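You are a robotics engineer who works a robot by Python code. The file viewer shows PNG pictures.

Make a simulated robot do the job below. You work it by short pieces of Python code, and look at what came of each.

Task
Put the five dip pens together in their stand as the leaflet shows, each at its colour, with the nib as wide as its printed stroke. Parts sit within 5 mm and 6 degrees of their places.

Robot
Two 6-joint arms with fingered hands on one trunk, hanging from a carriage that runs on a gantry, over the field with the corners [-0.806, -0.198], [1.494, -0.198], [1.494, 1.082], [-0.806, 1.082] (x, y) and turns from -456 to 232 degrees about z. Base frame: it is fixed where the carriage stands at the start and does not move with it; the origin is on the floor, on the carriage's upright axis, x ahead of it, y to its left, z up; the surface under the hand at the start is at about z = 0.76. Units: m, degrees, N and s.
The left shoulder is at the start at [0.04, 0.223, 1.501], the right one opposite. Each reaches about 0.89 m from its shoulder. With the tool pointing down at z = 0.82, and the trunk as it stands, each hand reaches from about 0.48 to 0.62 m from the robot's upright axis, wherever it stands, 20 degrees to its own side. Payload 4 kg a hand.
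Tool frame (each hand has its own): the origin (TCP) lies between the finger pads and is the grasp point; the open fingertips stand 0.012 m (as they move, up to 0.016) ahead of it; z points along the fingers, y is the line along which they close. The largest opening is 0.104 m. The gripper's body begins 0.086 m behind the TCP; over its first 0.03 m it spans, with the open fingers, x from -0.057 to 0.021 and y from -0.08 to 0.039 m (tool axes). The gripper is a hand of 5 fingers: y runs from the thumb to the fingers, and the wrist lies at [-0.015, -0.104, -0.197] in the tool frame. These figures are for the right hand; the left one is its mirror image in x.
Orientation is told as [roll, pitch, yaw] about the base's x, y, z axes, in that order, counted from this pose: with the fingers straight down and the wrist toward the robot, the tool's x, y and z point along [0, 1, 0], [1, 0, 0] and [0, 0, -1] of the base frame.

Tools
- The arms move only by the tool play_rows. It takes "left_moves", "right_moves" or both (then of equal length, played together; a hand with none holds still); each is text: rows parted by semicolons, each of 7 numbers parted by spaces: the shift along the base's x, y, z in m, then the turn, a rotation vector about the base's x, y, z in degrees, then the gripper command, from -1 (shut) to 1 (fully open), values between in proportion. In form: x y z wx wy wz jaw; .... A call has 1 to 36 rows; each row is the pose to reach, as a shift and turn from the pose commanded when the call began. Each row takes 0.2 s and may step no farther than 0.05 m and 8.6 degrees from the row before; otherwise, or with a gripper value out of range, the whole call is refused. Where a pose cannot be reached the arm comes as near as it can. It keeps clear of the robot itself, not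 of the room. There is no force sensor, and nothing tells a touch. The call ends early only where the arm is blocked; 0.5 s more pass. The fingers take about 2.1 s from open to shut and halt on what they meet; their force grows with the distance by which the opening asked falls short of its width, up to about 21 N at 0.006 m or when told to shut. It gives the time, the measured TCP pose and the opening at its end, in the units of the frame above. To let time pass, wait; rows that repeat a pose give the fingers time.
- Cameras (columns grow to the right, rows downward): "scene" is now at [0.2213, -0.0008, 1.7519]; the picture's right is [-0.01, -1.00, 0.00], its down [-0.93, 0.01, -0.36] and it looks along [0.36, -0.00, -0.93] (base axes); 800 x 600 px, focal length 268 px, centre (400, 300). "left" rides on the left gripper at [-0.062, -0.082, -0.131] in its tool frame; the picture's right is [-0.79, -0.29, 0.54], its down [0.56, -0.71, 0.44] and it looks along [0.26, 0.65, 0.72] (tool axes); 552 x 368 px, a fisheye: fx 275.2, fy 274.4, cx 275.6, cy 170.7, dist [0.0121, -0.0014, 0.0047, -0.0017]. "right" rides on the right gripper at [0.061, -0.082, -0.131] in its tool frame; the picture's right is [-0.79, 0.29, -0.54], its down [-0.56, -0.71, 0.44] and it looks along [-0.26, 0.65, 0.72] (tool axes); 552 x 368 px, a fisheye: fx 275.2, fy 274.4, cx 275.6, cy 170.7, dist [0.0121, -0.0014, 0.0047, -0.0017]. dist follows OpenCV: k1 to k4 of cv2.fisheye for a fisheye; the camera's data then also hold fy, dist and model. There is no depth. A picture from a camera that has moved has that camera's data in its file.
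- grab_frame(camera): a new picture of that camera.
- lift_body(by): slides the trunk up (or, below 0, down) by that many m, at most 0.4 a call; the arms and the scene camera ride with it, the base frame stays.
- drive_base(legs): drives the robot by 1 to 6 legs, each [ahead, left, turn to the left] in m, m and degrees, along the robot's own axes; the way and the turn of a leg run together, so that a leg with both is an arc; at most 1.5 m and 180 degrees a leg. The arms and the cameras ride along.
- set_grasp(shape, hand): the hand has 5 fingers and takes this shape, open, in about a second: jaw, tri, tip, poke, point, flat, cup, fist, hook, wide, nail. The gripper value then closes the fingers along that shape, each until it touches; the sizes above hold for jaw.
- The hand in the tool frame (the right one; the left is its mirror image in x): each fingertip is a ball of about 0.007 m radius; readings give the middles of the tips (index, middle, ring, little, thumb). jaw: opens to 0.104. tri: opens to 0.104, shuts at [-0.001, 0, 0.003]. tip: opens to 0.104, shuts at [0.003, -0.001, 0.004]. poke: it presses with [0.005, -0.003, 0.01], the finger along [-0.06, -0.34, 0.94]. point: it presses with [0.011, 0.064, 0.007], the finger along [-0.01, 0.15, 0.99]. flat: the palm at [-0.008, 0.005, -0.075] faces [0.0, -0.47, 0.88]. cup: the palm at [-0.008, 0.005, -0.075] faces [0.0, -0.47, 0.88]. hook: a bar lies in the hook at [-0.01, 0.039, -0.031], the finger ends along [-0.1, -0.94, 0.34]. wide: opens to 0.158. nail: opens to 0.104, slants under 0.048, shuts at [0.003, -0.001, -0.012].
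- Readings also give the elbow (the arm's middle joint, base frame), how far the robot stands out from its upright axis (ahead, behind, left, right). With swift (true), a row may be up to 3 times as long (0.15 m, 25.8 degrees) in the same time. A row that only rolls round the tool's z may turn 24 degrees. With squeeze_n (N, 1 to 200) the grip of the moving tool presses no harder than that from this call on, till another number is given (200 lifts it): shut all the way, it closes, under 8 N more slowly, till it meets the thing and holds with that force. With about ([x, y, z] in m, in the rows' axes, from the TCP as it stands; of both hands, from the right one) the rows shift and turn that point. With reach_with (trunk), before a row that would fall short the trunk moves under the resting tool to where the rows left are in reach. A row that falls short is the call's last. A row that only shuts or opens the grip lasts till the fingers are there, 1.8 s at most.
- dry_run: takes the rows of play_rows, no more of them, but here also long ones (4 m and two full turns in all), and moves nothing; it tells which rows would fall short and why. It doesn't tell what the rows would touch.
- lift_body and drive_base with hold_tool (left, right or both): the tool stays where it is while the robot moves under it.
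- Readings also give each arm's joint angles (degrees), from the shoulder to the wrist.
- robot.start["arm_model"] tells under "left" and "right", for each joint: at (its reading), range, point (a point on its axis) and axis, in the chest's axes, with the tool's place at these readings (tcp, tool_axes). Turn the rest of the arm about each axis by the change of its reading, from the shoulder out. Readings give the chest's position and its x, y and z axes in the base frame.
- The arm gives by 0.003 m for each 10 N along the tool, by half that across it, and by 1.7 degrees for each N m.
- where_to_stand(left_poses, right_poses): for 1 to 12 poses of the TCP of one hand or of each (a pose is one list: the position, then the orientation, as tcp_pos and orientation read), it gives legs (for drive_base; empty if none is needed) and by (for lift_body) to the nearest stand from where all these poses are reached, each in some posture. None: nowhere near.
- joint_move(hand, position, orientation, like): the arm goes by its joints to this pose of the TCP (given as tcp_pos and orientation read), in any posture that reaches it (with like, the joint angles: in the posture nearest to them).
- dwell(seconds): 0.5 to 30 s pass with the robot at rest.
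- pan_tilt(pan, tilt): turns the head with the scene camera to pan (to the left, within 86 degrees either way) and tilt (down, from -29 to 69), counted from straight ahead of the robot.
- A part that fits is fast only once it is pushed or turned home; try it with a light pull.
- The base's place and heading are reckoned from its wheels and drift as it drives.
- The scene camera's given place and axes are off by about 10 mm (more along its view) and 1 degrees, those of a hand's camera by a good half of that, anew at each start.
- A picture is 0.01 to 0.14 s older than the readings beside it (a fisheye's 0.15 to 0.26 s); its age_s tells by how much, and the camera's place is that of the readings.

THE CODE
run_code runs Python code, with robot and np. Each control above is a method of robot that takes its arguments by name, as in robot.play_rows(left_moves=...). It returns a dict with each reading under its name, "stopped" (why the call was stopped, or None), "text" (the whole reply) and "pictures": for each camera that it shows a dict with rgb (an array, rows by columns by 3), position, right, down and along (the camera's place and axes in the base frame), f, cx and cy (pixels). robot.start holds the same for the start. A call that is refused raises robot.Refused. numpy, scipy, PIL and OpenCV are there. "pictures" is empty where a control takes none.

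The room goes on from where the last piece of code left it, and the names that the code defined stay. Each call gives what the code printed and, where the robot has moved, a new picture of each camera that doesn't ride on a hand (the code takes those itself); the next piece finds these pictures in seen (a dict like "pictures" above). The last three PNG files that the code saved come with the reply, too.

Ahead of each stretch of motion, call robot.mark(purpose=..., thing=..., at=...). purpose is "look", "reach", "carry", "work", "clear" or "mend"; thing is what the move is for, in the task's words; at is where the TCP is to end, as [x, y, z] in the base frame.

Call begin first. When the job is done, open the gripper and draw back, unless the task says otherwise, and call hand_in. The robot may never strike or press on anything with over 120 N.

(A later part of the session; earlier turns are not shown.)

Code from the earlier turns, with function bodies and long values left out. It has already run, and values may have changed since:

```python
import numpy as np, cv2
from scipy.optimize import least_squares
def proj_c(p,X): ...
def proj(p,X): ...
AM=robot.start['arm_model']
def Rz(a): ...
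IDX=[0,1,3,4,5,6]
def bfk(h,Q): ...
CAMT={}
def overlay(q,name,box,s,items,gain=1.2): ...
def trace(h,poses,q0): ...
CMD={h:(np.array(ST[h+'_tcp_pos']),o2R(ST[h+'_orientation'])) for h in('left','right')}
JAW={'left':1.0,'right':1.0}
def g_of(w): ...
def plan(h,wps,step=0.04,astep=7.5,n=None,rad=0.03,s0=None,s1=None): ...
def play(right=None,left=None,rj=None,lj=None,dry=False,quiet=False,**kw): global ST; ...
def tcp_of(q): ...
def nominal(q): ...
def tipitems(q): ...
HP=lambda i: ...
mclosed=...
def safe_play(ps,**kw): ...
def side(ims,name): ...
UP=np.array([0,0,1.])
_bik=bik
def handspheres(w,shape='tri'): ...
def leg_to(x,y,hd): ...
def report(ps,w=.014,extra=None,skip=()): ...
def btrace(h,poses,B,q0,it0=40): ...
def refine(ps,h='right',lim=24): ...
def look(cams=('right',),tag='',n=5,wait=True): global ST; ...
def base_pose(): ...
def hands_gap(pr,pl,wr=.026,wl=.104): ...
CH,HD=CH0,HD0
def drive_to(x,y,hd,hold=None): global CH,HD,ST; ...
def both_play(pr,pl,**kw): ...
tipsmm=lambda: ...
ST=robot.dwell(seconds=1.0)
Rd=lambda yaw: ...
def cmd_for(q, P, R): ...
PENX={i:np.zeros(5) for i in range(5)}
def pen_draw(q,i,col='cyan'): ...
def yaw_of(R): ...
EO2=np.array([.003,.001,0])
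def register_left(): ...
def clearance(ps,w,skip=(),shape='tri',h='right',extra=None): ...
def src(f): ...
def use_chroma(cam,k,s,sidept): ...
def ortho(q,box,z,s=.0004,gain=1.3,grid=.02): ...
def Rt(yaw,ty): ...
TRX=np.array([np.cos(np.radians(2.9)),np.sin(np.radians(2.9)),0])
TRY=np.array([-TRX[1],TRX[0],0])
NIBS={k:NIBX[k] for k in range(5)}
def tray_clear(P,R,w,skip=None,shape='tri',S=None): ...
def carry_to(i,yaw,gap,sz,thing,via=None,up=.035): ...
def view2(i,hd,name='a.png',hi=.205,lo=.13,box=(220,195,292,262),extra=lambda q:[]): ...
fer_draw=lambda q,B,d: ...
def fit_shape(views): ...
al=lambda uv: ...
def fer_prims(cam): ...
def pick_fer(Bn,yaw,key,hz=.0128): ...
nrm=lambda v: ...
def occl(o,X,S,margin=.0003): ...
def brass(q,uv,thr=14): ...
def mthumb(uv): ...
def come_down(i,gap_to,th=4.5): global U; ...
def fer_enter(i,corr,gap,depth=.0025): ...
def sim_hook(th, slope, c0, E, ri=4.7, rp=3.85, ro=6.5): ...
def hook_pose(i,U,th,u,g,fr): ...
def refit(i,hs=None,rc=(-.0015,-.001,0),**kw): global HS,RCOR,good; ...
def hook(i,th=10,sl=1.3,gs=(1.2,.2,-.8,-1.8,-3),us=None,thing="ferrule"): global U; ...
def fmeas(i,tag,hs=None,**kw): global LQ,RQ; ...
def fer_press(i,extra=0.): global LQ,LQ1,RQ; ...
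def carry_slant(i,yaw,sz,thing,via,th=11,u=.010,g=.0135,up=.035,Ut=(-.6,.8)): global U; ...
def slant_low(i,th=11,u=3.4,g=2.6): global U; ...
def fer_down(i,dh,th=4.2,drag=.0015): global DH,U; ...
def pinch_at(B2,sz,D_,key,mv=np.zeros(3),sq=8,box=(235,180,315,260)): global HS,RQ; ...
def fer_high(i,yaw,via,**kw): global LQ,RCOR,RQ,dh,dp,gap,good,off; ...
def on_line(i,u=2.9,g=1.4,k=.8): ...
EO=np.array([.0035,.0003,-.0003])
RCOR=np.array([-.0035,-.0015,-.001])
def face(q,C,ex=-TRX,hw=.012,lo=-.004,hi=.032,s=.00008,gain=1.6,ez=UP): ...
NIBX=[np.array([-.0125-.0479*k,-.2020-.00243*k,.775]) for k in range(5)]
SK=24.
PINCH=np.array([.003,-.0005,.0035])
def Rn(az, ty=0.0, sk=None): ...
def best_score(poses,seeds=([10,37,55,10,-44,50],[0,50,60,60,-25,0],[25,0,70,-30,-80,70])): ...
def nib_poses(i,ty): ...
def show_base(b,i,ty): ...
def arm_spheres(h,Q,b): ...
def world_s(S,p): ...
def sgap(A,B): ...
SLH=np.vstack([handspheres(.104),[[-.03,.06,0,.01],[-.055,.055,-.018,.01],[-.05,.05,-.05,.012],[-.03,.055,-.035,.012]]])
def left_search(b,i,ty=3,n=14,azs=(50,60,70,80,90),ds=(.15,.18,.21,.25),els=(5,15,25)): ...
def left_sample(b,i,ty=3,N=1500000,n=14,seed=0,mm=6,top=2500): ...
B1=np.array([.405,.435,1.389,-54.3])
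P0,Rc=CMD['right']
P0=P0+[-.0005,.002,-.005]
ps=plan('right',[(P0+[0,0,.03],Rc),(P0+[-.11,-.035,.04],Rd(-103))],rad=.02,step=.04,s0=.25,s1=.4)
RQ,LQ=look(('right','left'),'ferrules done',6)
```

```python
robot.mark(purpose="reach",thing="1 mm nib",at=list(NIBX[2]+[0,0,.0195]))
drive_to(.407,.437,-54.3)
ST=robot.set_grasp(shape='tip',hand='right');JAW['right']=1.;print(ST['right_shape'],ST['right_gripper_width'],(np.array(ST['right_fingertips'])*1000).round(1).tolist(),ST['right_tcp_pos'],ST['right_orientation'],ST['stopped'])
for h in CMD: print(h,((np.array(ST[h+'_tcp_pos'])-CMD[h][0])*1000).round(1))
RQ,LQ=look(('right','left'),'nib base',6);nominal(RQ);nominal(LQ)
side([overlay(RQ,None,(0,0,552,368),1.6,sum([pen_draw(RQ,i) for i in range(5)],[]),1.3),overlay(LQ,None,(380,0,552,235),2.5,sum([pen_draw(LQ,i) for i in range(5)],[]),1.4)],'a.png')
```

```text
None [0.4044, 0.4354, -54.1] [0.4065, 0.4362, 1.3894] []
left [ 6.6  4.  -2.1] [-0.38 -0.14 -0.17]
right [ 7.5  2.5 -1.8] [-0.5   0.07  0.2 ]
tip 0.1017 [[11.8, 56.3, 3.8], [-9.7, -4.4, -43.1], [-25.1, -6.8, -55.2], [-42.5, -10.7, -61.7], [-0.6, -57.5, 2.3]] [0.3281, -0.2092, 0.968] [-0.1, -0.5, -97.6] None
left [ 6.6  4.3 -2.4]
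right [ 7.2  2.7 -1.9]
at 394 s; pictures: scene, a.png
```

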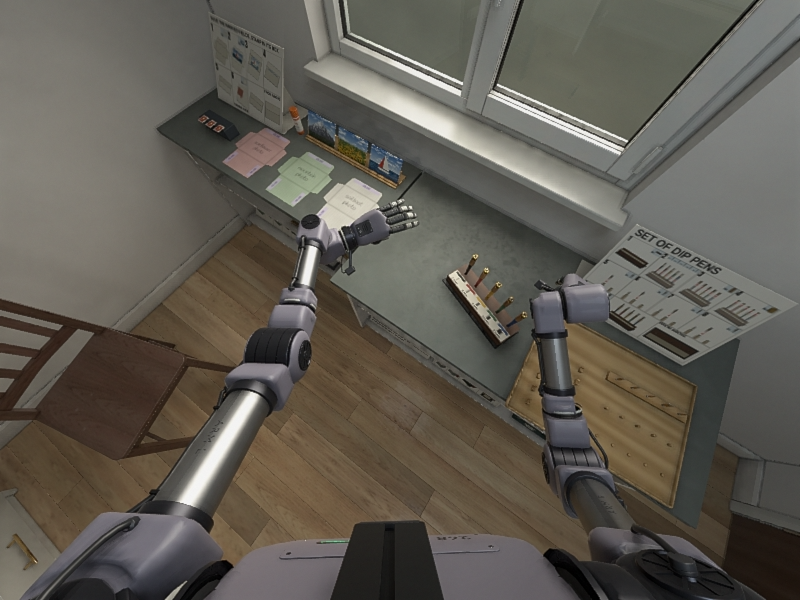

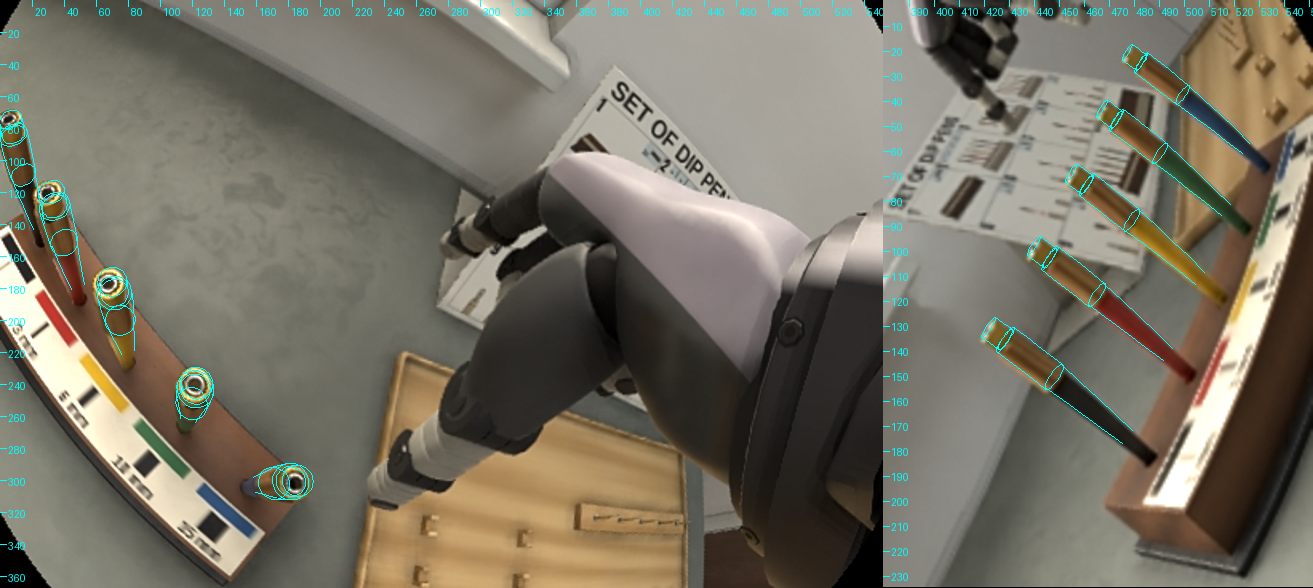

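```python
import inspect
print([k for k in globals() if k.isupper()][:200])
print(ST['text'])
print(NIBX, PINCH, SK, EO, EO2, RCOR, CAMT)
from PIL import Image
for cam in ('scene','right','left'):
    r=robot.grab_frame(camera=cam);q=r['pictures'][cam];im=Image.fromarray(q['rgb']);im=im.resize((im.width*2,im.height*2),Image.LANCZOS);im.save(cam[0]+'.png')
```

```text
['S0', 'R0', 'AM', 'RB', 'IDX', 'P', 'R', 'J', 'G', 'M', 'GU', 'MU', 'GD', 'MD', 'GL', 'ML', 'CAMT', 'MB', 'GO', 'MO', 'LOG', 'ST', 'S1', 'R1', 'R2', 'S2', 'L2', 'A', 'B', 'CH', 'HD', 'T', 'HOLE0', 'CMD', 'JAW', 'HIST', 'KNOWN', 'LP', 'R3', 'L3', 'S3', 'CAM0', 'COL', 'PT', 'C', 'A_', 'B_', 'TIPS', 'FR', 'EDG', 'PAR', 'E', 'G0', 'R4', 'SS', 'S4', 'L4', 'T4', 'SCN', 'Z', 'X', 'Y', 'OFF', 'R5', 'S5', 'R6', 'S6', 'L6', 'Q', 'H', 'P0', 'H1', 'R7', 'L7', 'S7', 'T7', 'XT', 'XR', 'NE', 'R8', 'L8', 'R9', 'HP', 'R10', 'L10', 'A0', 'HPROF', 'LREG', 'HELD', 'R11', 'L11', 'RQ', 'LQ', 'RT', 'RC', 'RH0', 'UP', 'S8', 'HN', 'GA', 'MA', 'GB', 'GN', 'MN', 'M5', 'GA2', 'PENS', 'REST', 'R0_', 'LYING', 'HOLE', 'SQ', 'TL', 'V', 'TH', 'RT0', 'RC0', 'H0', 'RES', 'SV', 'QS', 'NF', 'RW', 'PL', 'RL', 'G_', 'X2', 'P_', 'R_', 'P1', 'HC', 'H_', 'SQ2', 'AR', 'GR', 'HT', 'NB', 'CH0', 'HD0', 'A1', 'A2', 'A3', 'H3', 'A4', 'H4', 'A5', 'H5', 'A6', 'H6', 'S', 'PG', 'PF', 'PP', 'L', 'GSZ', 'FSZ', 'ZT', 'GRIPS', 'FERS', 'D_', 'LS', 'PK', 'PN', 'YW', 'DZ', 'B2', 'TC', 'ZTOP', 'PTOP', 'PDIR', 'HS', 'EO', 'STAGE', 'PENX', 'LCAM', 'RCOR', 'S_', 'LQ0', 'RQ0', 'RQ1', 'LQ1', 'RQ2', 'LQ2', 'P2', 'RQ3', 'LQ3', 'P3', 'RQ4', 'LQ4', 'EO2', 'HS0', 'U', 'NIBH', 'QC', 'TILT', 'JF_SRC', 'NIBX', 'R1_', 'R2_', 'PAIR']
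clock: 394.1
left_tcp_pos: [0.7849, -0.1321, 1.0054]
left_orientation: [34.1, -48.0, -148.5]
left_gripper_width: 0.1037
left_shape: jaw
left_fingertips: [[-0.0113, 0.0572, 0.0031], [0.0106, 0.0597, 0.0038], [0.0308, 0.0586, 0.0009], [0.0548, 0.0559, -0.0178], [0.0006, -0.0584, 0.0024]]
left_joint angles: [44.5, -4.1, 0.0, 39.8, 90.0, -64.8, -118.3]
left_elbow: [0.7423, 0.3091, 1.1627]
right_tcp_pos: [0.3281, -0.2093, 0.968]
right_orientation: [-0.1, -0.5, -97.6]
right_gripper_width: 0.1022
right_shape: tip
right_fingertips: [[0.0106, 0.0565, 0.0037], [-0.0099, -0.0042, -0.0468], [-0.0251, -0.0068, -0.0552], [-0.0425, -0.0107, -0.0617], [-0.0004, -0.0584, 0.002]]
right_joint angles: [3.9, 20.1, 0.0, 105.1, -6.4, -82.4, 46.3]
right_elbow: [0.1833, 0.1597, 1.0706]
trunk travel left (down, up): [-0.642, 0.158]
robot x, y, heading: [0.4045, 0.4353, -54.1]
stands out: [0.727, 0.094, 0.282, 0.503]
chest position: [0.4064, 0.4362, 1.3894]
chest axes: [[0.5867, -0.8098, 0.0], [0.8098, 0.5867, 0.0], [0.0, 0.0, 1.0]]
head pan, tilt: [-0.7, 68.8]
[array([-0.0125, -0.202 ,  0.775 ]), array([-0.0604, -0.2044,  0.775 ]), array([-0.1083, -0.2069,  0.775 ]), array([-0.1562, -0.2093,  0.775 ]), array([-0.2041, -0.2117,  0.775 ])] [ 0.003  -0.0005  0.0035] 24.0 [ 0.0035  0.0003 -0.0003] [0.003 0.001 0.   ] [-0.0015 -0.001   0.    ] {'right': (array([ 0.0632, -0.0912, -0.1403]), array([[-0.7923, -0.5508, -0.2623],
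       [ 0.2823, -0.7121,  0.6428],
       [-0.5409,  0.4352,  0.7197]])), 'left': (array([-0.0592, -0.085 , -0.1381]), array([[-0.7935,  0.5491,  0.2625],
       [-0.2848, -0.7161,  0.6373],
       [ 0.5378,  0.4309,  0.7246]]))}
at 394 s; pictures: s.png, r.png, l.png
```

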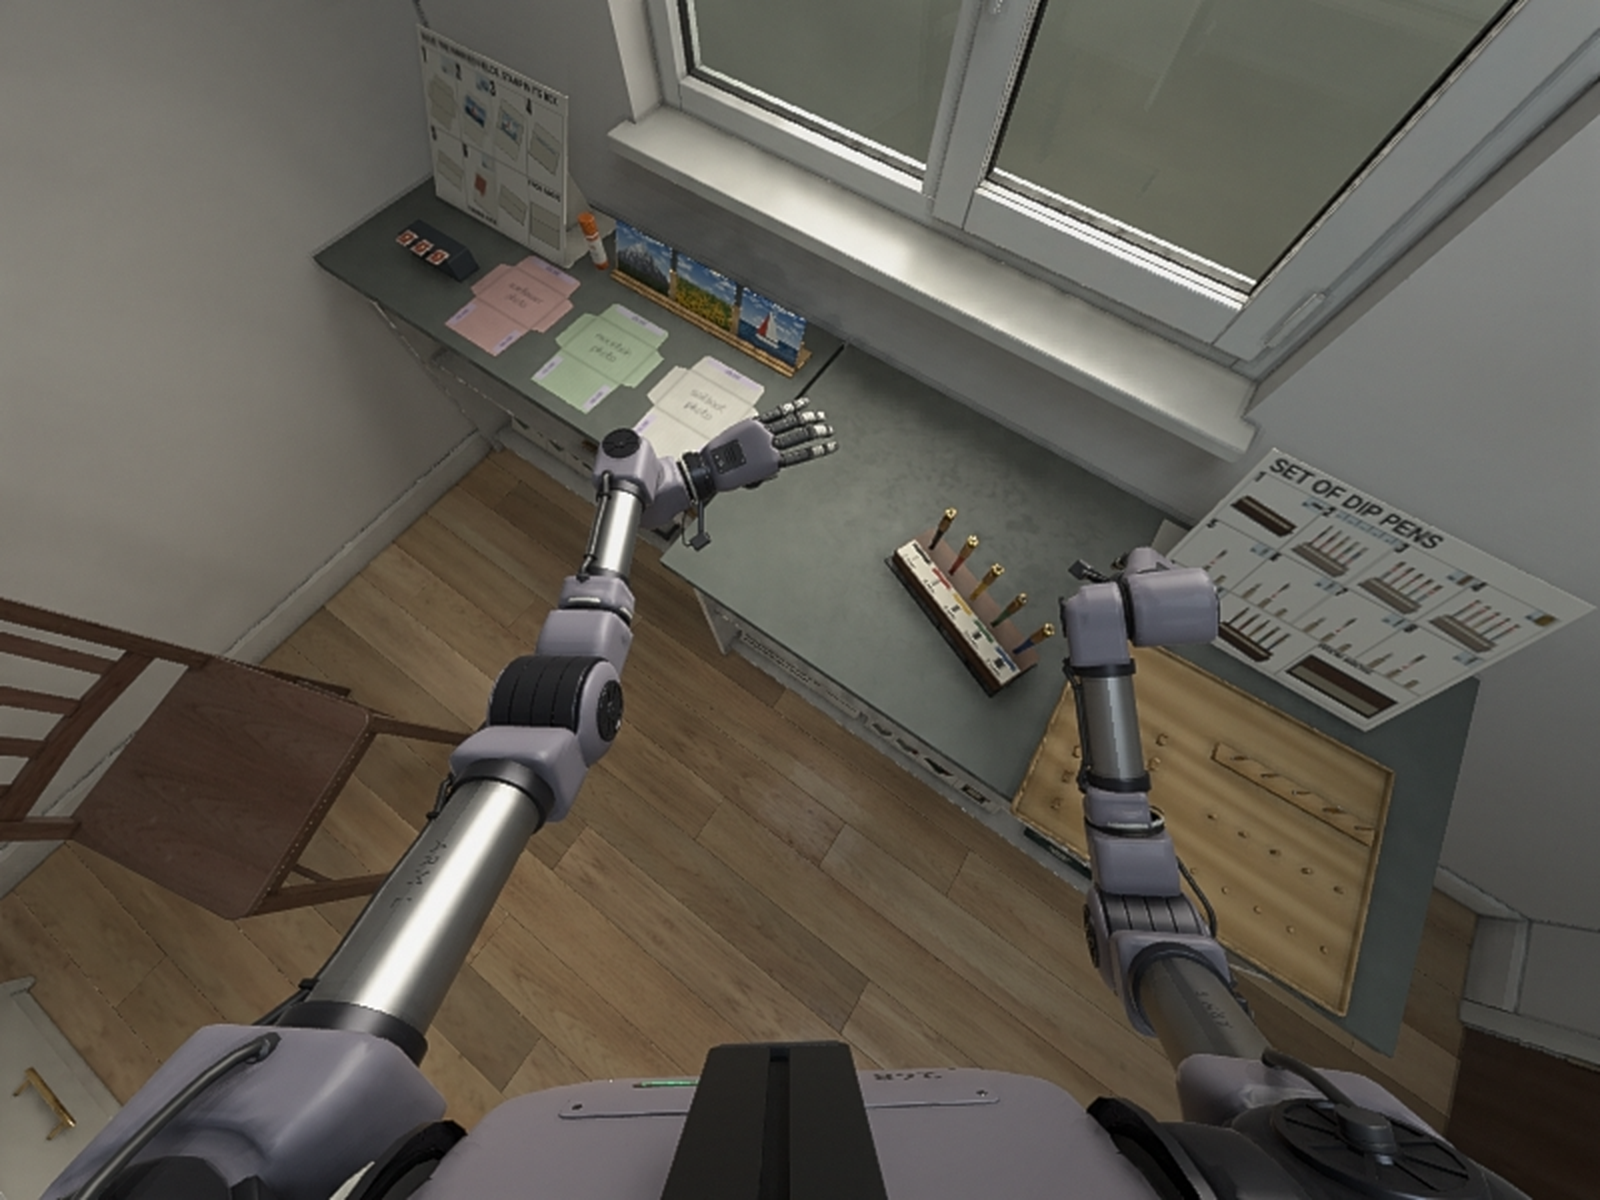

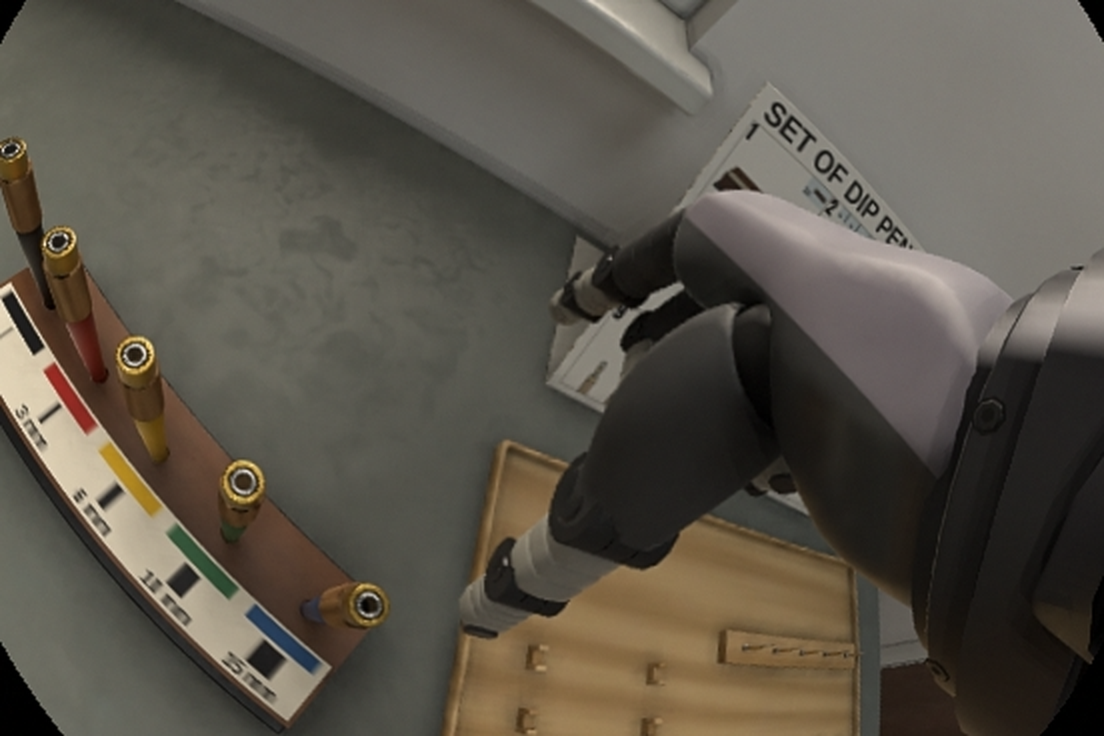

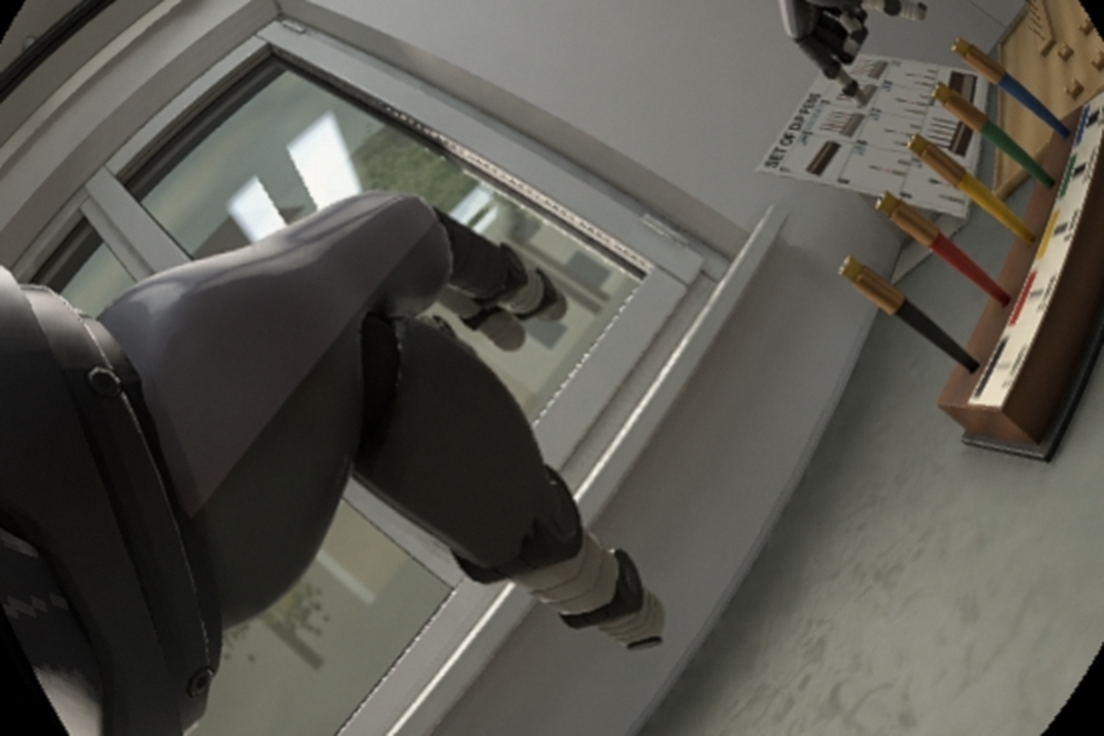

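```python
RQ,LQ=look(('right','left'),'start nibs',5);nominal(RQ);nominal(LQ)
b=np.r_[CH,HD];print(b)
out=left_sample(b,0,ty=4,n=12)
print(LQ['position'],np.linalg.norm(LQ['position']-HP(0)-[0,0,.125]))
for i in range(5): show_base(b,i,4)
```

```text
[  0.4044   0.4354   1.3894 -54.1   ]
219 of 395
0.279 [0.227, 66.0, 14.0] [463.0, 189.0] 68 114 0.88 [43.0, -15.0, 21.0, 119.0, -28.0, -105.0] [ 0.697 -0.187  0.927]
0.289 [0.23, 64.0, 3.0] [456.0, 78.0] 46 133 0.88 [42.0, -13.0, 22.0, 126.0, -34.0, -148.0] [ 0.726 -0.188  0.939]
0.292 [0.232, 63.0, 18.0] [445.0, 204.0] 37 112 0.9 [45.0, -16.0, 25.0, 103.0, -32.0, -95.0] [ 0.69  -0.197  0.951]
0.299 [0.233, 62.0, 9.0] [470.0, 117.0] 53 139 0.88 [44.0, -14.0, 23.0, 114.0, -30.0, -123.0] [ 0.723 -0.191  0.936]
0.306 [0.253, 69.0, 8.0] [487.0, 221.0] 53 140 0.89 [34.0, -12.0, 31.0, 139.0, -40.0, -127.0] [ 0.717 -0.16   0.959]
0.308 [0.243, 62.0, 10.0] [479.0, 158.0] 45 147 0.89 [44.0, -12.0, 22.0, 120.0, -35.0, -121.0] [ 0.722 -0.186  0.948]
0.311 [0.263, 68.0, 9.0] [419.0, 210.0] 49 120 0.89 [37.0, -13.0, 29.0, 117.0, -42.0, -105.0] [ 0.683 -0.161  0.945]
0.314 [0.251, 63.0, 3.0] [456.0, 113.0] 36 136 0.89 [38.0, -12.0, 33.0, 116.0, -39.0, -135.0] [ 0.724 -0.175  0.952]
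0.314 [0.271, 74.0, 6.0] [417.0, 251.0] 62 119 0.86 [35.0, -12.0, 22.0, 140.0, -49.0, -116.0] [ 0.677 -0.141  0.95 ]
0.315 [0.264, 69.0, 5.0] [444.0, 211.0] 34 135 0.88 [40.0, -11.0, 20.0, 132.0, -52.0, -131.0] [ 0.694 -0.155  0.964]
0.318 [0.261, 67.0, 2.0] [457.0, 102.0] 141 149 0.82 [37.0, -13.0, 26.0, 106.0, -26.0, -91.0] [ 0.706 -0.142  0.864]
0.32 [0.275, 73.0, 6.0] [430.0, 266.0] 47 127 0.87 [33.0, -12.0, 28.0, 139.0, -53.0, -121.0] [ 0.685 -0.138  0.972]
[0.8188 0.037  0.9966] 0.3757780909378539
[  0.4044   0.4354   1.3894 -54.1   ] pen 0 tilt 4 margin [33. 35. 41. 26. 11. 12. 12.] sv [ 3.1  3.5  5.9  7.3 11.   6.3  5.1]
      [-16.  48.  48.  23. -19.  55.] [-31.  57.  63.  20. -23.  73.] [  15.    2.   95.  -38. -104.   69.] [ 47. -11.  33. -46. -87.  95.]
[  0.4044   0.4354   1.3894 -54.1   ] pen 1 tilt 4 margin [-23.  20.  38.  26.  11.  10.  11.] sv [ 0.8  1.4  4.3  7.3 11.   9.3  8.6]
      [ -4.  52.  27.  66. -14.   4.] [-12.  57.  35.  69. -19.  10.] [  15.    2.   95.  -38. -104.   69.] [ 35.  -9.  56. -47. -92.  85.]
[  0.4044   0.4354   1.3894 -54.1   ] pen 2 tilt 4 margin [43. 34. 46. 26. 11. 10.  9.] sv [ 4.3  4.6  6.8  7.3 11.  11.1 10.6]
      [-20.  47.  58.  11. -25.  68.] [-32.  56.  71.  13. -30.  80.] [  15.    2.   95.  -38. -104.   69.] [ 26.  -7.  71. -46. -95.  79.]
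[  0.4044   0.4354   1.3894 -54.1   ] pen 3 tilt 4 margin [46. 35. 50. 26. 11. 11. 10.] sv [ 5.5  5.8  7.8  7.3 11.  11.8 11.6]
      [-20.  44.  65.   5. -32.  72.] [-31.  54.  78.   9. -37.  82.] [  15.    2.   95.  -38. -104.   69.] [ 18.  -4.  83. -43. -97.  75.]
[  0.4044   0.4354   1.3894 -54.1   ] pen 4 tilt 4 margin [18. 38. 38. 26. 11. 11. 16.] sv [ 1.5  2.6  5.1  7.3 11.  10.9 11.1]
      [ -6.  50.  33.  51. -16.  20.] [-26.  57.  53.  36. -18.  54.] [  15.    2.   95.  -38. -104.   69.] [ 10.  -0.  94. -39. -99.  73.]
at 394 s; pictures: none, as the robot has not moved
```

```python
QL=np.array([43,-14.,22.5,117,-30,-110.]);Q0=np.array(ST['left_joint angles'])[IDX]
def lpose(Q): p_,r_,_,_=bfk('left',np.array(Q,float)[None]);return CH+Rz(HD)@p_[0],Rz(HD)@r_[0]
print(lpose(Q0)[0],ST['left_tcp_pos'],CMD['left'][0])
PLe=lpose(QL);c=PLe[0]+PLe[1]@CAMT['left'][0];Cm=PLe[1]@CAMT['left'][1]
for i in range(5): v=c-HP(i)-[0,0,.125];print(i,np.linalg.norm(v).round(3),np.degrees(np.arctan2(v[1],v[0])).round(),proj_c(LQ,((HP(i)+np.outer([.16,.125,.02],UP))-c)@Cm).round().tolist())
EO=np.array([.005,.002,-.001]);EOL=np.array([.005,.003,-.001])
pl=plan('left',[(PLe[0]-EOL,PLe[1])],step=.02,astep=5);T=trace('left',pl,ST['left_joint angles']);print(T.round(1))
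def nib_grasp(k,ty=4,hz=.016,az=-87.1):
    R=Rn(az,ty);return NIBX[k]+[0,0,hz]-R@PINCH,R
G,Rg=nib_grasp(2);print(G,yaw_of(Rg))
Pe=G+[0,0,.034]-EO
pr=refine(plan('right',[(np.array([.2,-.215,.955]),Rn(-80,2)),(Pe+[.03,0,.035],Rg),(Pe,Rg)],rad=.05,step=.045,s0=.3,s1=.2))
report(pr,.06);print(clearance(pr,.104,shape='tip'));print(trace('right',pr,ST['right_joint angles']).round(1))
play(pr,pl,dry=True)
```

```text
[ 0.7823 -0.1334  1.006 ] [0.7849, -0.1321, 1.0054] [ 0.7784 -0.1364  1.0078]
0 0.233 64.0 [[463.0, 127.0], [468.0, 171.0], [469.0, 287.0]]
1 0.243 51.0 [[529.0, 117.0], [533.0, 163.0], [527.0, 283.0]]
2 0.264 39.0 [[588.0, 109.0], [592.0, 156.0], [580.0, 277.0]]
3 0.294 29.0 [[637.0, 103.0], [641.0, 148.0], [627.0, 269.0]]
4 0.331 22.0 [[677.0, 99.0], [680.0, 142.0], [666.0, 259.0]]
[[  43.6   -5.    41.3   89.3  -63.  -116.     0.    18.     3.     1. ]
 [  42.7   -5.7   41.5   89.9  -60.7 -114.3    0.    17.3    3.     1. ]
 [  41.6   -6.6   41.7   90.7  -57.6 -112.     0.    16.4    3.     1. ]
 [  40.7   -7.5   41.7   91.4  -54.5 -109.8    0.    15.5    2.9    1. ]
 [  39.8   -8.4   41.6   92.2  -51.3 -107.7    0.    14.6    2.8    1. ]
 [  39.1   -9.4   41.3   93.1  -48.2 -105.8    0.    12.8    2.7    1. ]
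 [  38.5  -10.4   40.7   94.1  -45.  -104.1    0.    11.1    2.6    1. ]
 [  38.1  -11.4   39.9   95.3  -41.8 -102.6    0.     9.4    2.4    1. ]
 [  37.9  -12.3   38.6   96.9  -38.6 -101.5    0.     7.9    2.1    1. ]
 [  38.1  -13.2   36.9   99.1  -35.6 -100.9    0.     6.7    1.8    1. ]
 [  38.6  -14.    34.3  102.4  -32.6 -101.3    0.     5.8    1.4    1. ]
 [  39.8  -14.5   30.5  107.3  -30.4 -103.5    0.     5.6    0.9    1. ]
 [  42.   -14.5   25.1  113.9  -29.7 -108.1    0.1    6.7    0.3    1. ]
 [  43.   -14.5   22.6  117.   -29.4 -110.3    0.6    7.1    0.     1. ]]
[-0.111  -0.2062  0.7947] -111.04811887898003
n 13 pens 50.0 left hand 318 margin 24.0 sv 3.4 maxdq 11.0 end [-26.  54.  57.  23. -21.  64.]
[ 42.  63. 100. 139. 163. 180. 204. 232. 264. 299. 323. 336. 341.]
[[  2.1  23.7 105.8  -3.5 -82.2  48.6   0.   32.8   8.7  -1. ]
 [ -1.5  28.8 106.6  -0.4 -80.7  52.7   0.   34.3   8.2  -1. ]
 [ -7.6  37.2 107.    4.2 -77.3  59.9   0.   37.    7.3  -1. ]
 [-14.7  45.7 106.3   8.4 -71.9  67.8   0.   37.7   6.4  -1. ]
 [-22.7  53.7 104.2  11.5 -64.2  75.8   0.   39.8   5.4  -1. ]
 [-30.7  60.6 100.7  12.9 -55.7  83.8   0.   35.3   4.5  -1. ]
 [-37.5  65.4  95.9  12.8 -47.4  90.6   0.   28.5   3.8  -1. ]
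 [-41.6  67.1  89.9  12.1 -40.   94.4   0.   24.4   3.6  -1. ]
 [-42.1  65.9  83.   12.2 -33.8  93.5   0.   23.9   3.9  -1. ]
 [-39.5  63.   75.   14.2 -28.4  87.9   0.   26.5   4.   -1. ]
 [-33.5  58.6  66.7  17.9 -24.6  77.4   0.   32.5   3.8  -1. ]
 [-28.   55.4  60.2  21.4 -22.2  68.2   0.   38.    3.5  -1. ]
 [-25.6  54.1  57.4  23.2 -21.2  64.1   0.   40.4   3.4  -1. ]]
every row is in reach
left fingertips at the last pose, as now bent (base frame): [[0.714, -0.225, 0.974], [0.734, -0.227, 0.966], [0.754, -0.224, 0.96], [0.78, -0.207, 0.959], [0.69, -0.149, 0.889]]
right fingertips at the last pose, as now bent (base frame): [[-0.12, -0.263, 0.825], [-0.115, -0.199, 0.875], [-0.128, -0.19, 0.884], [-0.141, -0.181, 0.892], [-0.089, -0.151, 0.824]]
at 394 s; pictures: scene
```

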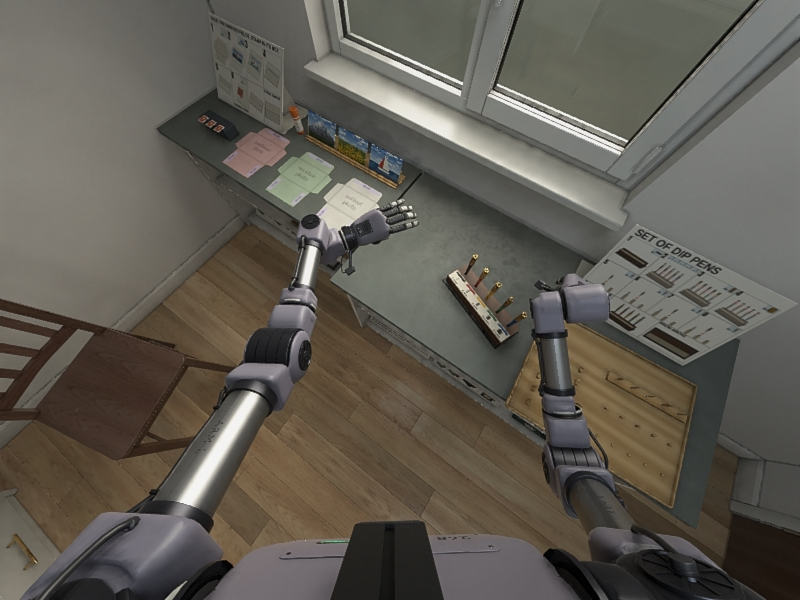

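```python
def left_opt(b,i,Qs,ty=4,N=200000,spread=(10,4,8,25,15,30),seed=1,svmin=1.2,n=8,others=()):
    rng=np.random.default_rng(seed);Q=Qs+rng.uniform(-1,1,(N,6))*spread;m2=(Q[:,1]+11+np.maximum(0,Q[:,0]-18)*.33)*1.5;Q=Q[(m2>6)&(Q[:,1]>-17)]
    p_,r_,ax,pt=bfk('left',Q);C_=Rz(b[3]);Pw=b[:3]+p_@C_.T;Rw=C_@r_;c=Pw+Rw@CAMT['left'][0];Cm=Rw@CAMT['left'][1];tg=HP(i)+[0,0,.125];v=c-tg;d=np.linalg.norm(v,axis=1);az=np.degrees(np.arctan2(v[:,1],v[:,0]));el=np.degrees(np.arcsin(v[:,2]/d))
    ok=(d<.32)&(az>35)&(az<125)&(el>0)&(el<30)
    for j in (i,)+tuple(others):
      for z in(.155,.06):
        xc=np.einsum('ni,nij->nj',HP(j)+[0,0,z]-c,Cm);uv=proj_c(LQ,xc);ok&=(xc[:,2]>0)&(uv[:,0]<520)&(uv[:,1]>25)&(uv[:,1]<345)&((uv[:,0]>345)|((uv[:,0]>150)&(uv[:,1]<75))|((uv[:,0]>290)&(uv[:,1]<120)))
    ks=np.where(ok)[0];J=np.concatenate([np.cross(ax[ks],p_[ks][:,None]-pt[ks]),0.2*ax[ks]],2);sv=np.linalg.svd(J)[1][:,-1]*100;sg=np.sign(np.linalg.det(J));sel=(sv>svmin)&(sg>0);ks=ks[sel];SVd=dict(zip(ks,sv[sel]))
    RS=[]
    for j in (i,)+tuple(others):
        rp=nib_poses(j,ty)[-3:];M,SV,QS=btrace('right',nib_poses(j,ty),[b],[10,37,55,10,-44,50]);RS+=[np.vstack([world_s(handspheres(.02,'tip'),p),arm_spheres('right',q[0],b)]) for p,q in zip(rp,QS[-3:])]
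    RS=np.vstack(RS);PS_=np.vstack([np.r_[HP(k)+[0,0,z],.01] for k in range(5) for z in np.arange(0,.16,.015)]);cost=d/np.sin(np.radians(np.minimum(90,az-7)));ks=ks[np.argsort(cost[ks])][:1200];out=[]
    for k in ks:
        LS_=np.vstack([world_s(SLH,(Pw[k],Rw[k])),arm_spheres('left',Q[k],b)]);zmin=(LS_[:,2]-LS_[:,3]).min()
        if zmin<.82: continue
        g=sgap(LS_,RS);gp=sgap(LS_,PS_)
        if g>35 and gp>35:
            out.append((Pw[k],Rw[k],Q[k]));print(cost[k].round(3),d[k].round(3),az[k].round(),el[k].round(),proj_c(LQ,((tg-c[k])@Cm[k])[None])[0].round(),round(g),round(gp),zmin.round(2),Q[k].round(0),SVd[k].round(1),Pw[k].round(3))
            if len(out)>=n: break
    return out
out=left_opt(b,0,np.array([38,-13,36,105,-36,-103.]))
```

```text
0.286 0.246 66.0 3.0 [492. 123.] 83 163 0.86 [  34.  -12.   32.  130.  -30. -129.] 1.2 [ 0.733 -0.162  0.92 ]
0.287 0.244 65.0 6.0 [481. 150.] 38 147 0.89 [  36.  -13.   33.  124.  -37. -131.] 1.5 [ 0.721 -0.176  0.956]
0.287 0.247 66.0 7.0 [476. 169.] 45 146 0.89 [  36.  -13.   32.  126.  -37. -126.] 1.3 [ 0.716 -0.171  0.951]
0.288 0.244 65.0 9.0 [502. 184.] 54 150 0.89 [  35.  -13.   34.  128.  -33. -123.] 1.5 [ 0.729 -0.174  0.954]
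0.29 0.251 67.0 2.0 [458. 125.] 58 139 0.87 [  35.  -12.   32.  123.  -37. -133.] 1.4 [ 0.718 -0.165  0.935]
0.291 0.248 65.0 4.0 [457. 125.] 59 137 0.87 [  37.  -13.   32.  115.  -33. -122.] 1.2 [ 0.718 -0.172  0.931]
0.291 0.242 63.0 17.0 [487. 252.] 40 127 0.92 [  38.  -14.   33.  124.  -32. -108.] 1.3 [ 0.718 -0.189  0.974]
0.292 0.258 69.0 3.0 [437. 170.] 42 122 0.89 [  35.  -12.   32.  122.  -44. -129.] 1.4 [ 0.694 -0.159  0.949]
at 394 s; pictures: none, as the robot has not moved
```

```python
QL=np.array([35,-12.8,34,124,-33,-121.]);PLe=lpose(QL)
pl=plan('left',[(PLe[0]-EOL,PLe[1])],step=.02,astep=5,n=len(pr));T=trace('left',pl,ST['left_joint angles']);print(T[[0,6,-1]].round(1),T[:,8].min())
print(min(hands_gap(a,b_,.06) for a,b_ in zip(pr,pl)),clearance(pl,.104,h='left').min())
robot.mark(purpose="reach",thing="1 mm nib",at=list(G))
both_play(pr,pl,rj=g_of(.015))
RQ,LQ=look(('right','left'),'above nib',8);nominal(RQ);nominal(LQ);print(tipsmm())
def nib_items(q,k):
    C=NIBX[k];return [(proj(q,[C,C+[0,0,.031]]),'lime'),(proj(q,[C+[0,0,.016]-TRX*.004,C+[0,0,.016]+TRX*.004]),'lime')]
side([overlay(RQ,None,(180,150,340,300),5,sum([nib_items(RQ,k) for k in range(5)],[])+tipitems(RQ),1.4),overlay(LQ,None,(400,60,552,300),3.1,sum([pen_draw(LQ,i) for i in range(3)],[]),1.4)],'a.png')
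```

```text
[[  43.4   -5.    41.5   89.6  -62.9 -116.3    0.    18.     3.     1. ]
 [  35.8   -9.7   43.1  101.   -44.7 -111.1    0.    10.8    2.7    1. ]
 [  35.5  -13.2   32.9  125.   -33.  -122.4    0.     5.3    1.3    1. ]] 1.3279061138824761
318 144.0
right n 13 t 397.9 pos [-0.1105, -0.2065, 0.8297] err mm [5.5 1.7 0. ] deg [-0.36  0.4   0.24] w 0.0126 q [-26.8, 54.1, 0.0, 58.6, 19.9, -21.2, 67.8] chest [0.4063, 0.4362, 1.3894]
left n 13 t 397.9 pos [0.7223, -0.1707, 0.9429] err mm [ 5.5  3.8 -2.9] deg [-0.   -0.4   0.24] w 0.1037 q [34.7, -13.0, 0.0, 34.1, 124.4, -32.9, -122.0] chest [0.4063, 0.4362, 1.3894]
[[7.1, 12.2, 3.9], [-9.6, -2.4, -47.3], [0.6, -15.1, 2.8]]
at 398 s; pictures: scene, a.png
```

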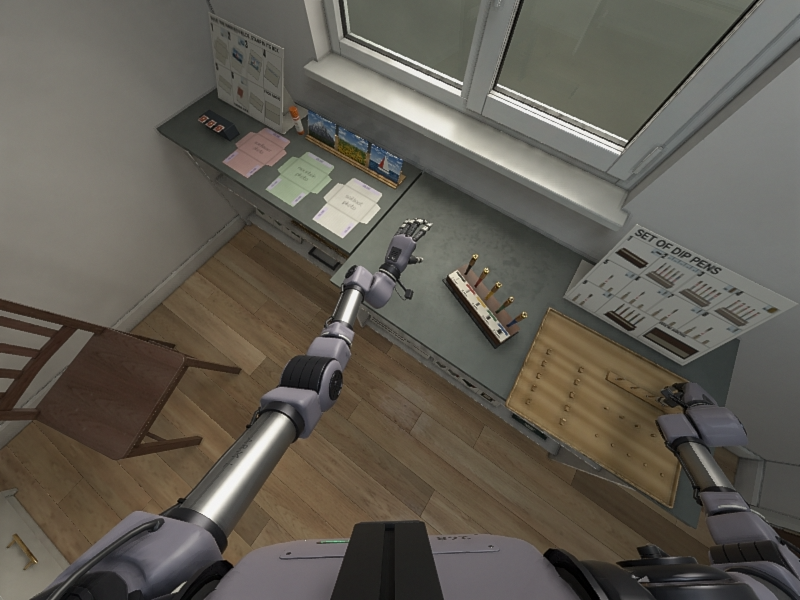

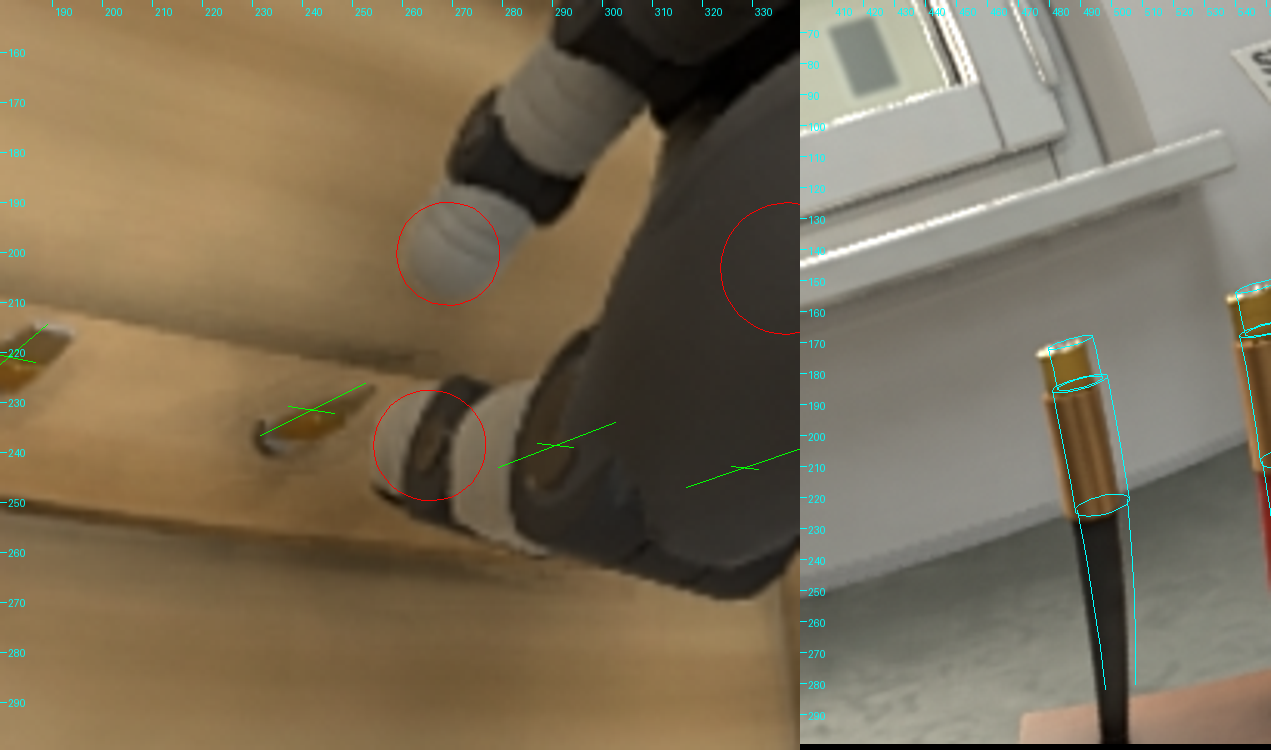

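```python
def back(q,uv,z):
    f=lambda xy:proj(q,np.r_[xy,z])[0]-uv
    return np.r_[least_squares(f,tcp_of(q)[0][:2],x_scale=1e-3).x,z]
k=2
print(back(RQ,np.array([233.3,237.3]),.776)-NIBX[k],back(RQ,np.array([254,227.]),.806)-NIBX[k])
side([face(RQ,NIBX[2],s=.00006),face(RQ,NIBX[1],s=.00006),overlay(RQ,None,(220,215,265,252),16,[],1.5)],'a.png')
RQN0=RQ
```

```text
[-0.001   0.0007  0.001 ] [-0.0011  0.0004  0.031 ]
at 398 s; pictures: a.png
```

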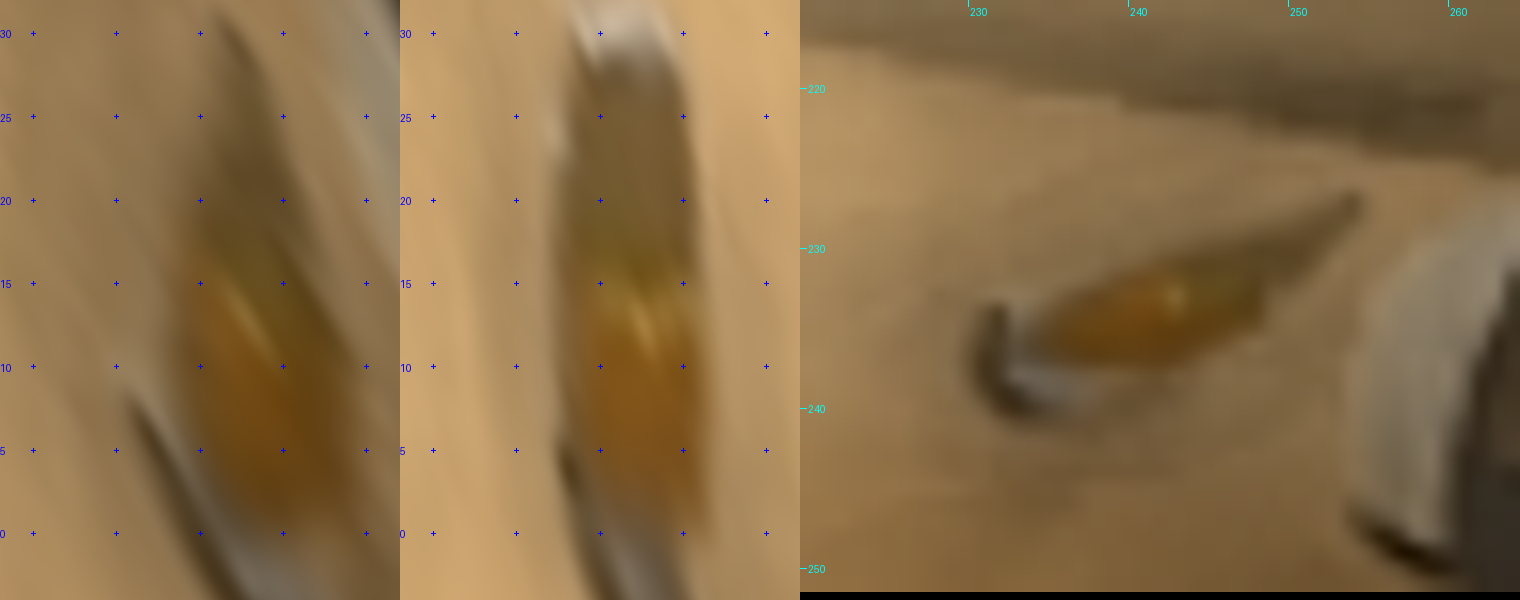

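```python
NIBX0=[x.copy() for x in NIBX];NIBX=[x+[-.001,.0005,0] for x in NIBX0]
PINCH=np.array([.0035,-.0008,.0035])
G,Rg=nib_grasp(2);Pc,Rc=cmd_for(RQ,G,Rg);print(tray_clear(G,Rg,.013,skip=None,shape='tip'),NIBS.keys())
ps=plan('right',[(Pc+[0,0,.014],Rc),(Pc,Rc)],step=.012,s0=.4,s1=.25,rad=.01);safe_play(ps)
RQ,=look(('right',),'at nib',8);nominal(RQ);P,R=tcp_of(RQ);print(tipsmm(),((NIBX[2]+[0,0,.016]-P)@R*1000).round(1))
side([overlay(RQ,None,(225,180,315,260),9,sum([nib_items(RQ,k) for k in range(5)],[])+tipitems(RQ),1.5),overlay(RQ,None,(225,180,315,260),9,[],1.5)],'a.png')
```

```text
4.5 dict_keys([0, 1, 2, 3, 4])
right n 6 t 399.9 pos [-0.1122, -0.2072, 0.7908] err mm [ 6.2  1.3 -3.3] deg [-0.42  0.15  0.49] w 0.0126 q [-14.0, 47.8, 0.0, 45.2, 26.4, -17.9, 49.5] chest [0.4065, 0.4362, 1.3894]
[[7.1, 12.2, 3.9], [-9.6, -2.4, -47.3], [0.6, -15.1, 2.8]] [ 2.8 -1.8 -0.3]
at 400 s; pictures: scene, a.png
```

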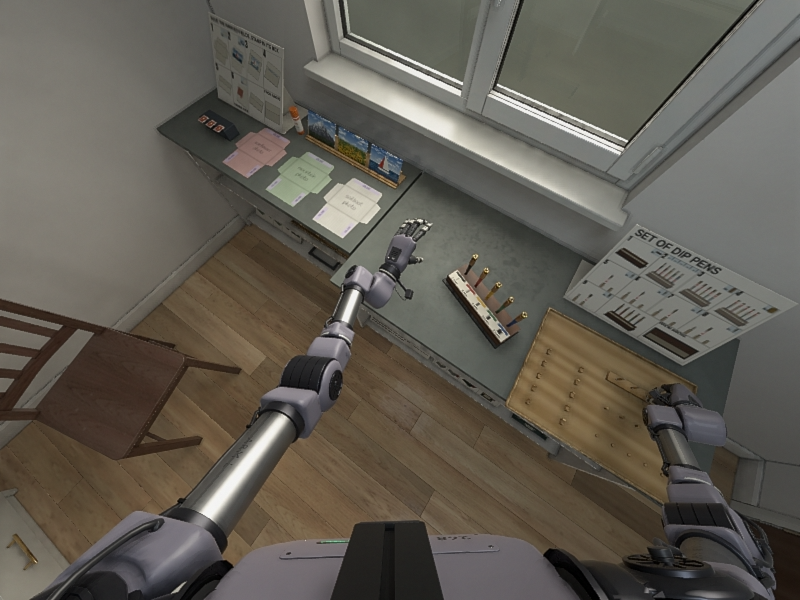

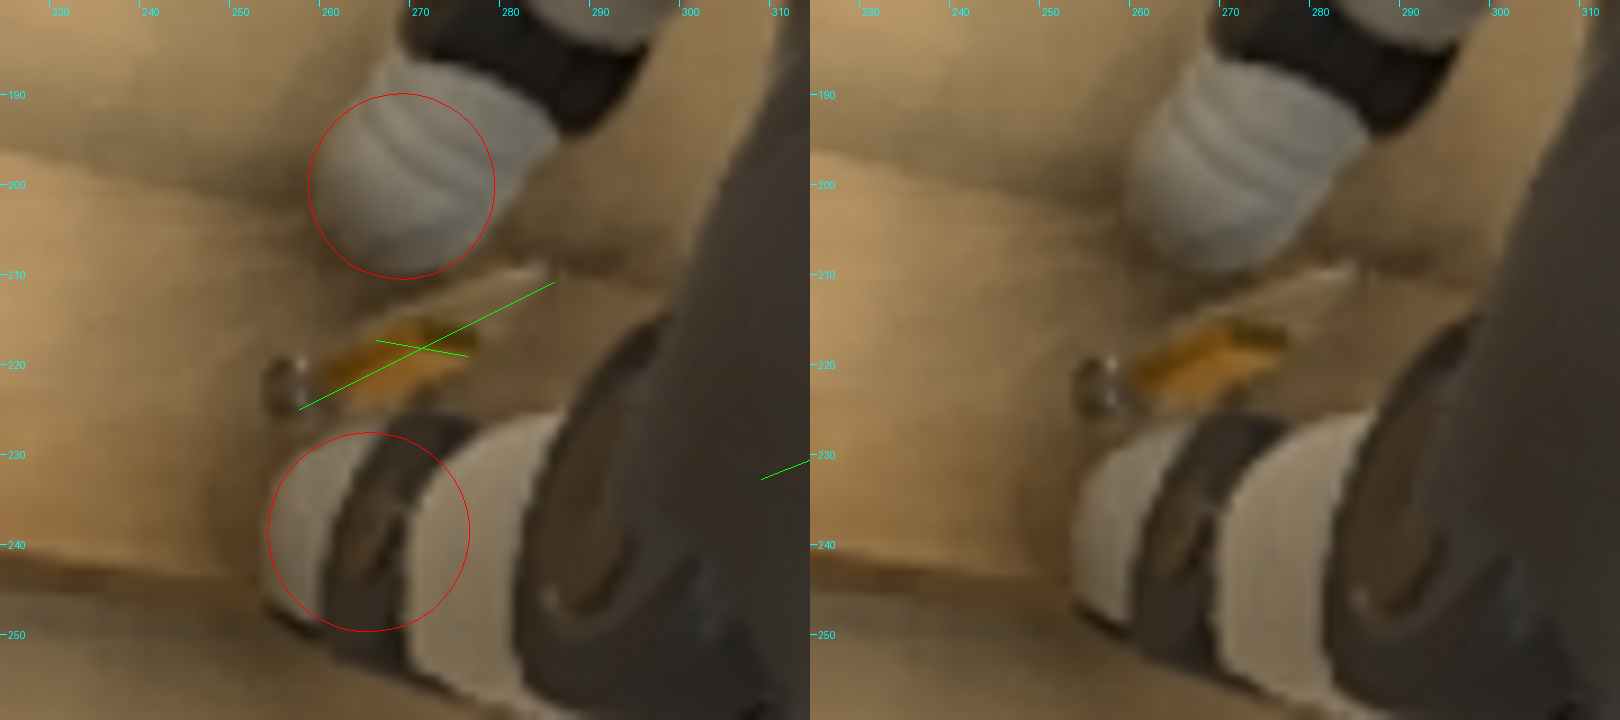

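```python
Cb=back(RQ,np.array([257.3,222.7]),.776);Ct=back(RQ,np.array([285.3,209.3]),.806);print(Cb-NIBX[2],Ct-NIBX[2]);print(((Cb-P)@R*1000).round(1),((Ct-P)@R*1000).round(1))
Cn=np.r_[(Cb[:2]+Ct[:2])/2,.775]
side([face(RQ,Cn,s=.00006),face(RQ,Cn+TRY*.0015*np.sign(TRY[1]),s=.00006),face(RQ,Cn+NIBX[1]-NIBX[2],s=.00006)],'a.png');print(RQ['position']-Cn,TRX,TRY)
RQN1=RQ
```

```text
[ 0.001  -0.0012  0.001 ] [ 0.0006 -0.0009  0.031 ]
[ 5.1 -1.4 14.6] [  2.8  -0.7 -15.3]
[0.0966 0.0634 0.1496] [0.9987 0.0506 0.    ] [-0.0506  0.9987  0.    ]
at 400 s; pictures: a.png
```

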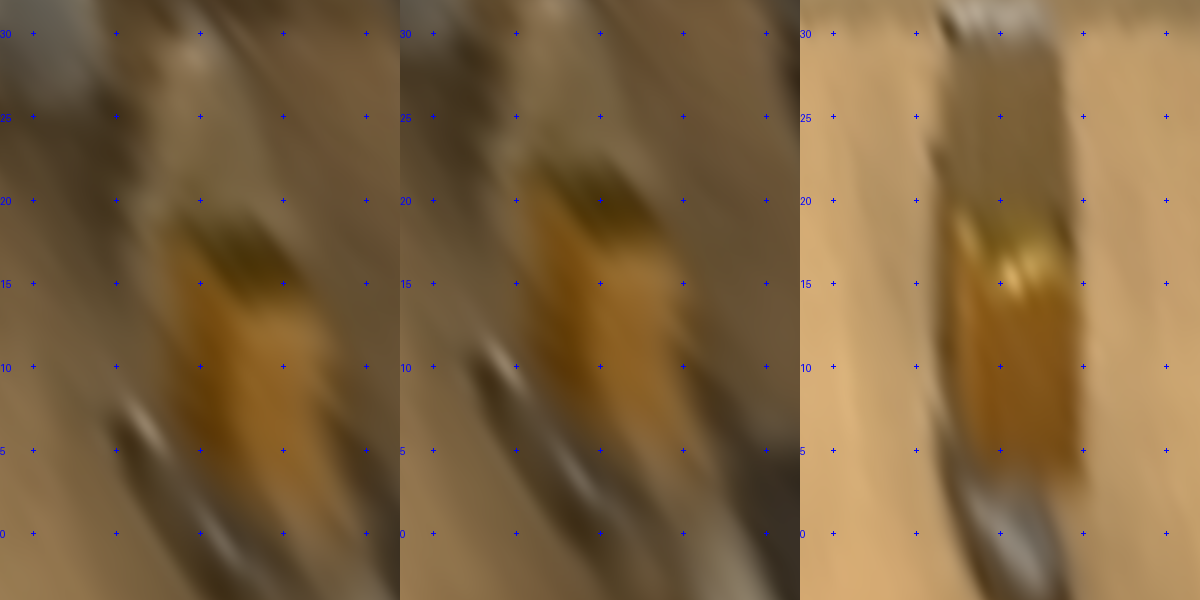

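```python
P0,Rc=CMD['right'];D=np.array([0,-.0005,.003])
safe_play([(P0+D,Rc),(P0+D,Rc)],rj=[JAW['right'],-1],squeeze_n=8)
RQ,=look(('right',),'nib pinched',8);nominal(RQ);P,R=tcp_of(RQ);print(tipsmm(),((NIBX[2]+[0,0,.016]-P)@R*1000).round(1),ST['right_gripper_width'])
side([overlay(RQ,None,(225,180,315,260),9,sum([nib_items(RQ,k) for k in range(5)],[])+tipitems(RQ),1.5),overlay(RQ,None,(225,180,315,260),9,[],1.5)],'a.png')
```

```text
right n 2 t 401.7 pos [-0.1132, -0.2066, 0.7943] err mm [ 5.2  2.4 -2.8] deg [-0.39  0.24  0.39] w 0.0 q [-15.2, 48.3, 0.0, 46.6, 25.7, -18.3, 51.3] chest [0.4064, 0.4361, 1.3894]
[[6.0, 0.4, 3.9], [-10.2, -3.0, -52.9], [-2.5, -9.6, 3.0]] [ 3.7 -1.7  3. ] 0.0
at 402 s; pictures: scene, a.png
```

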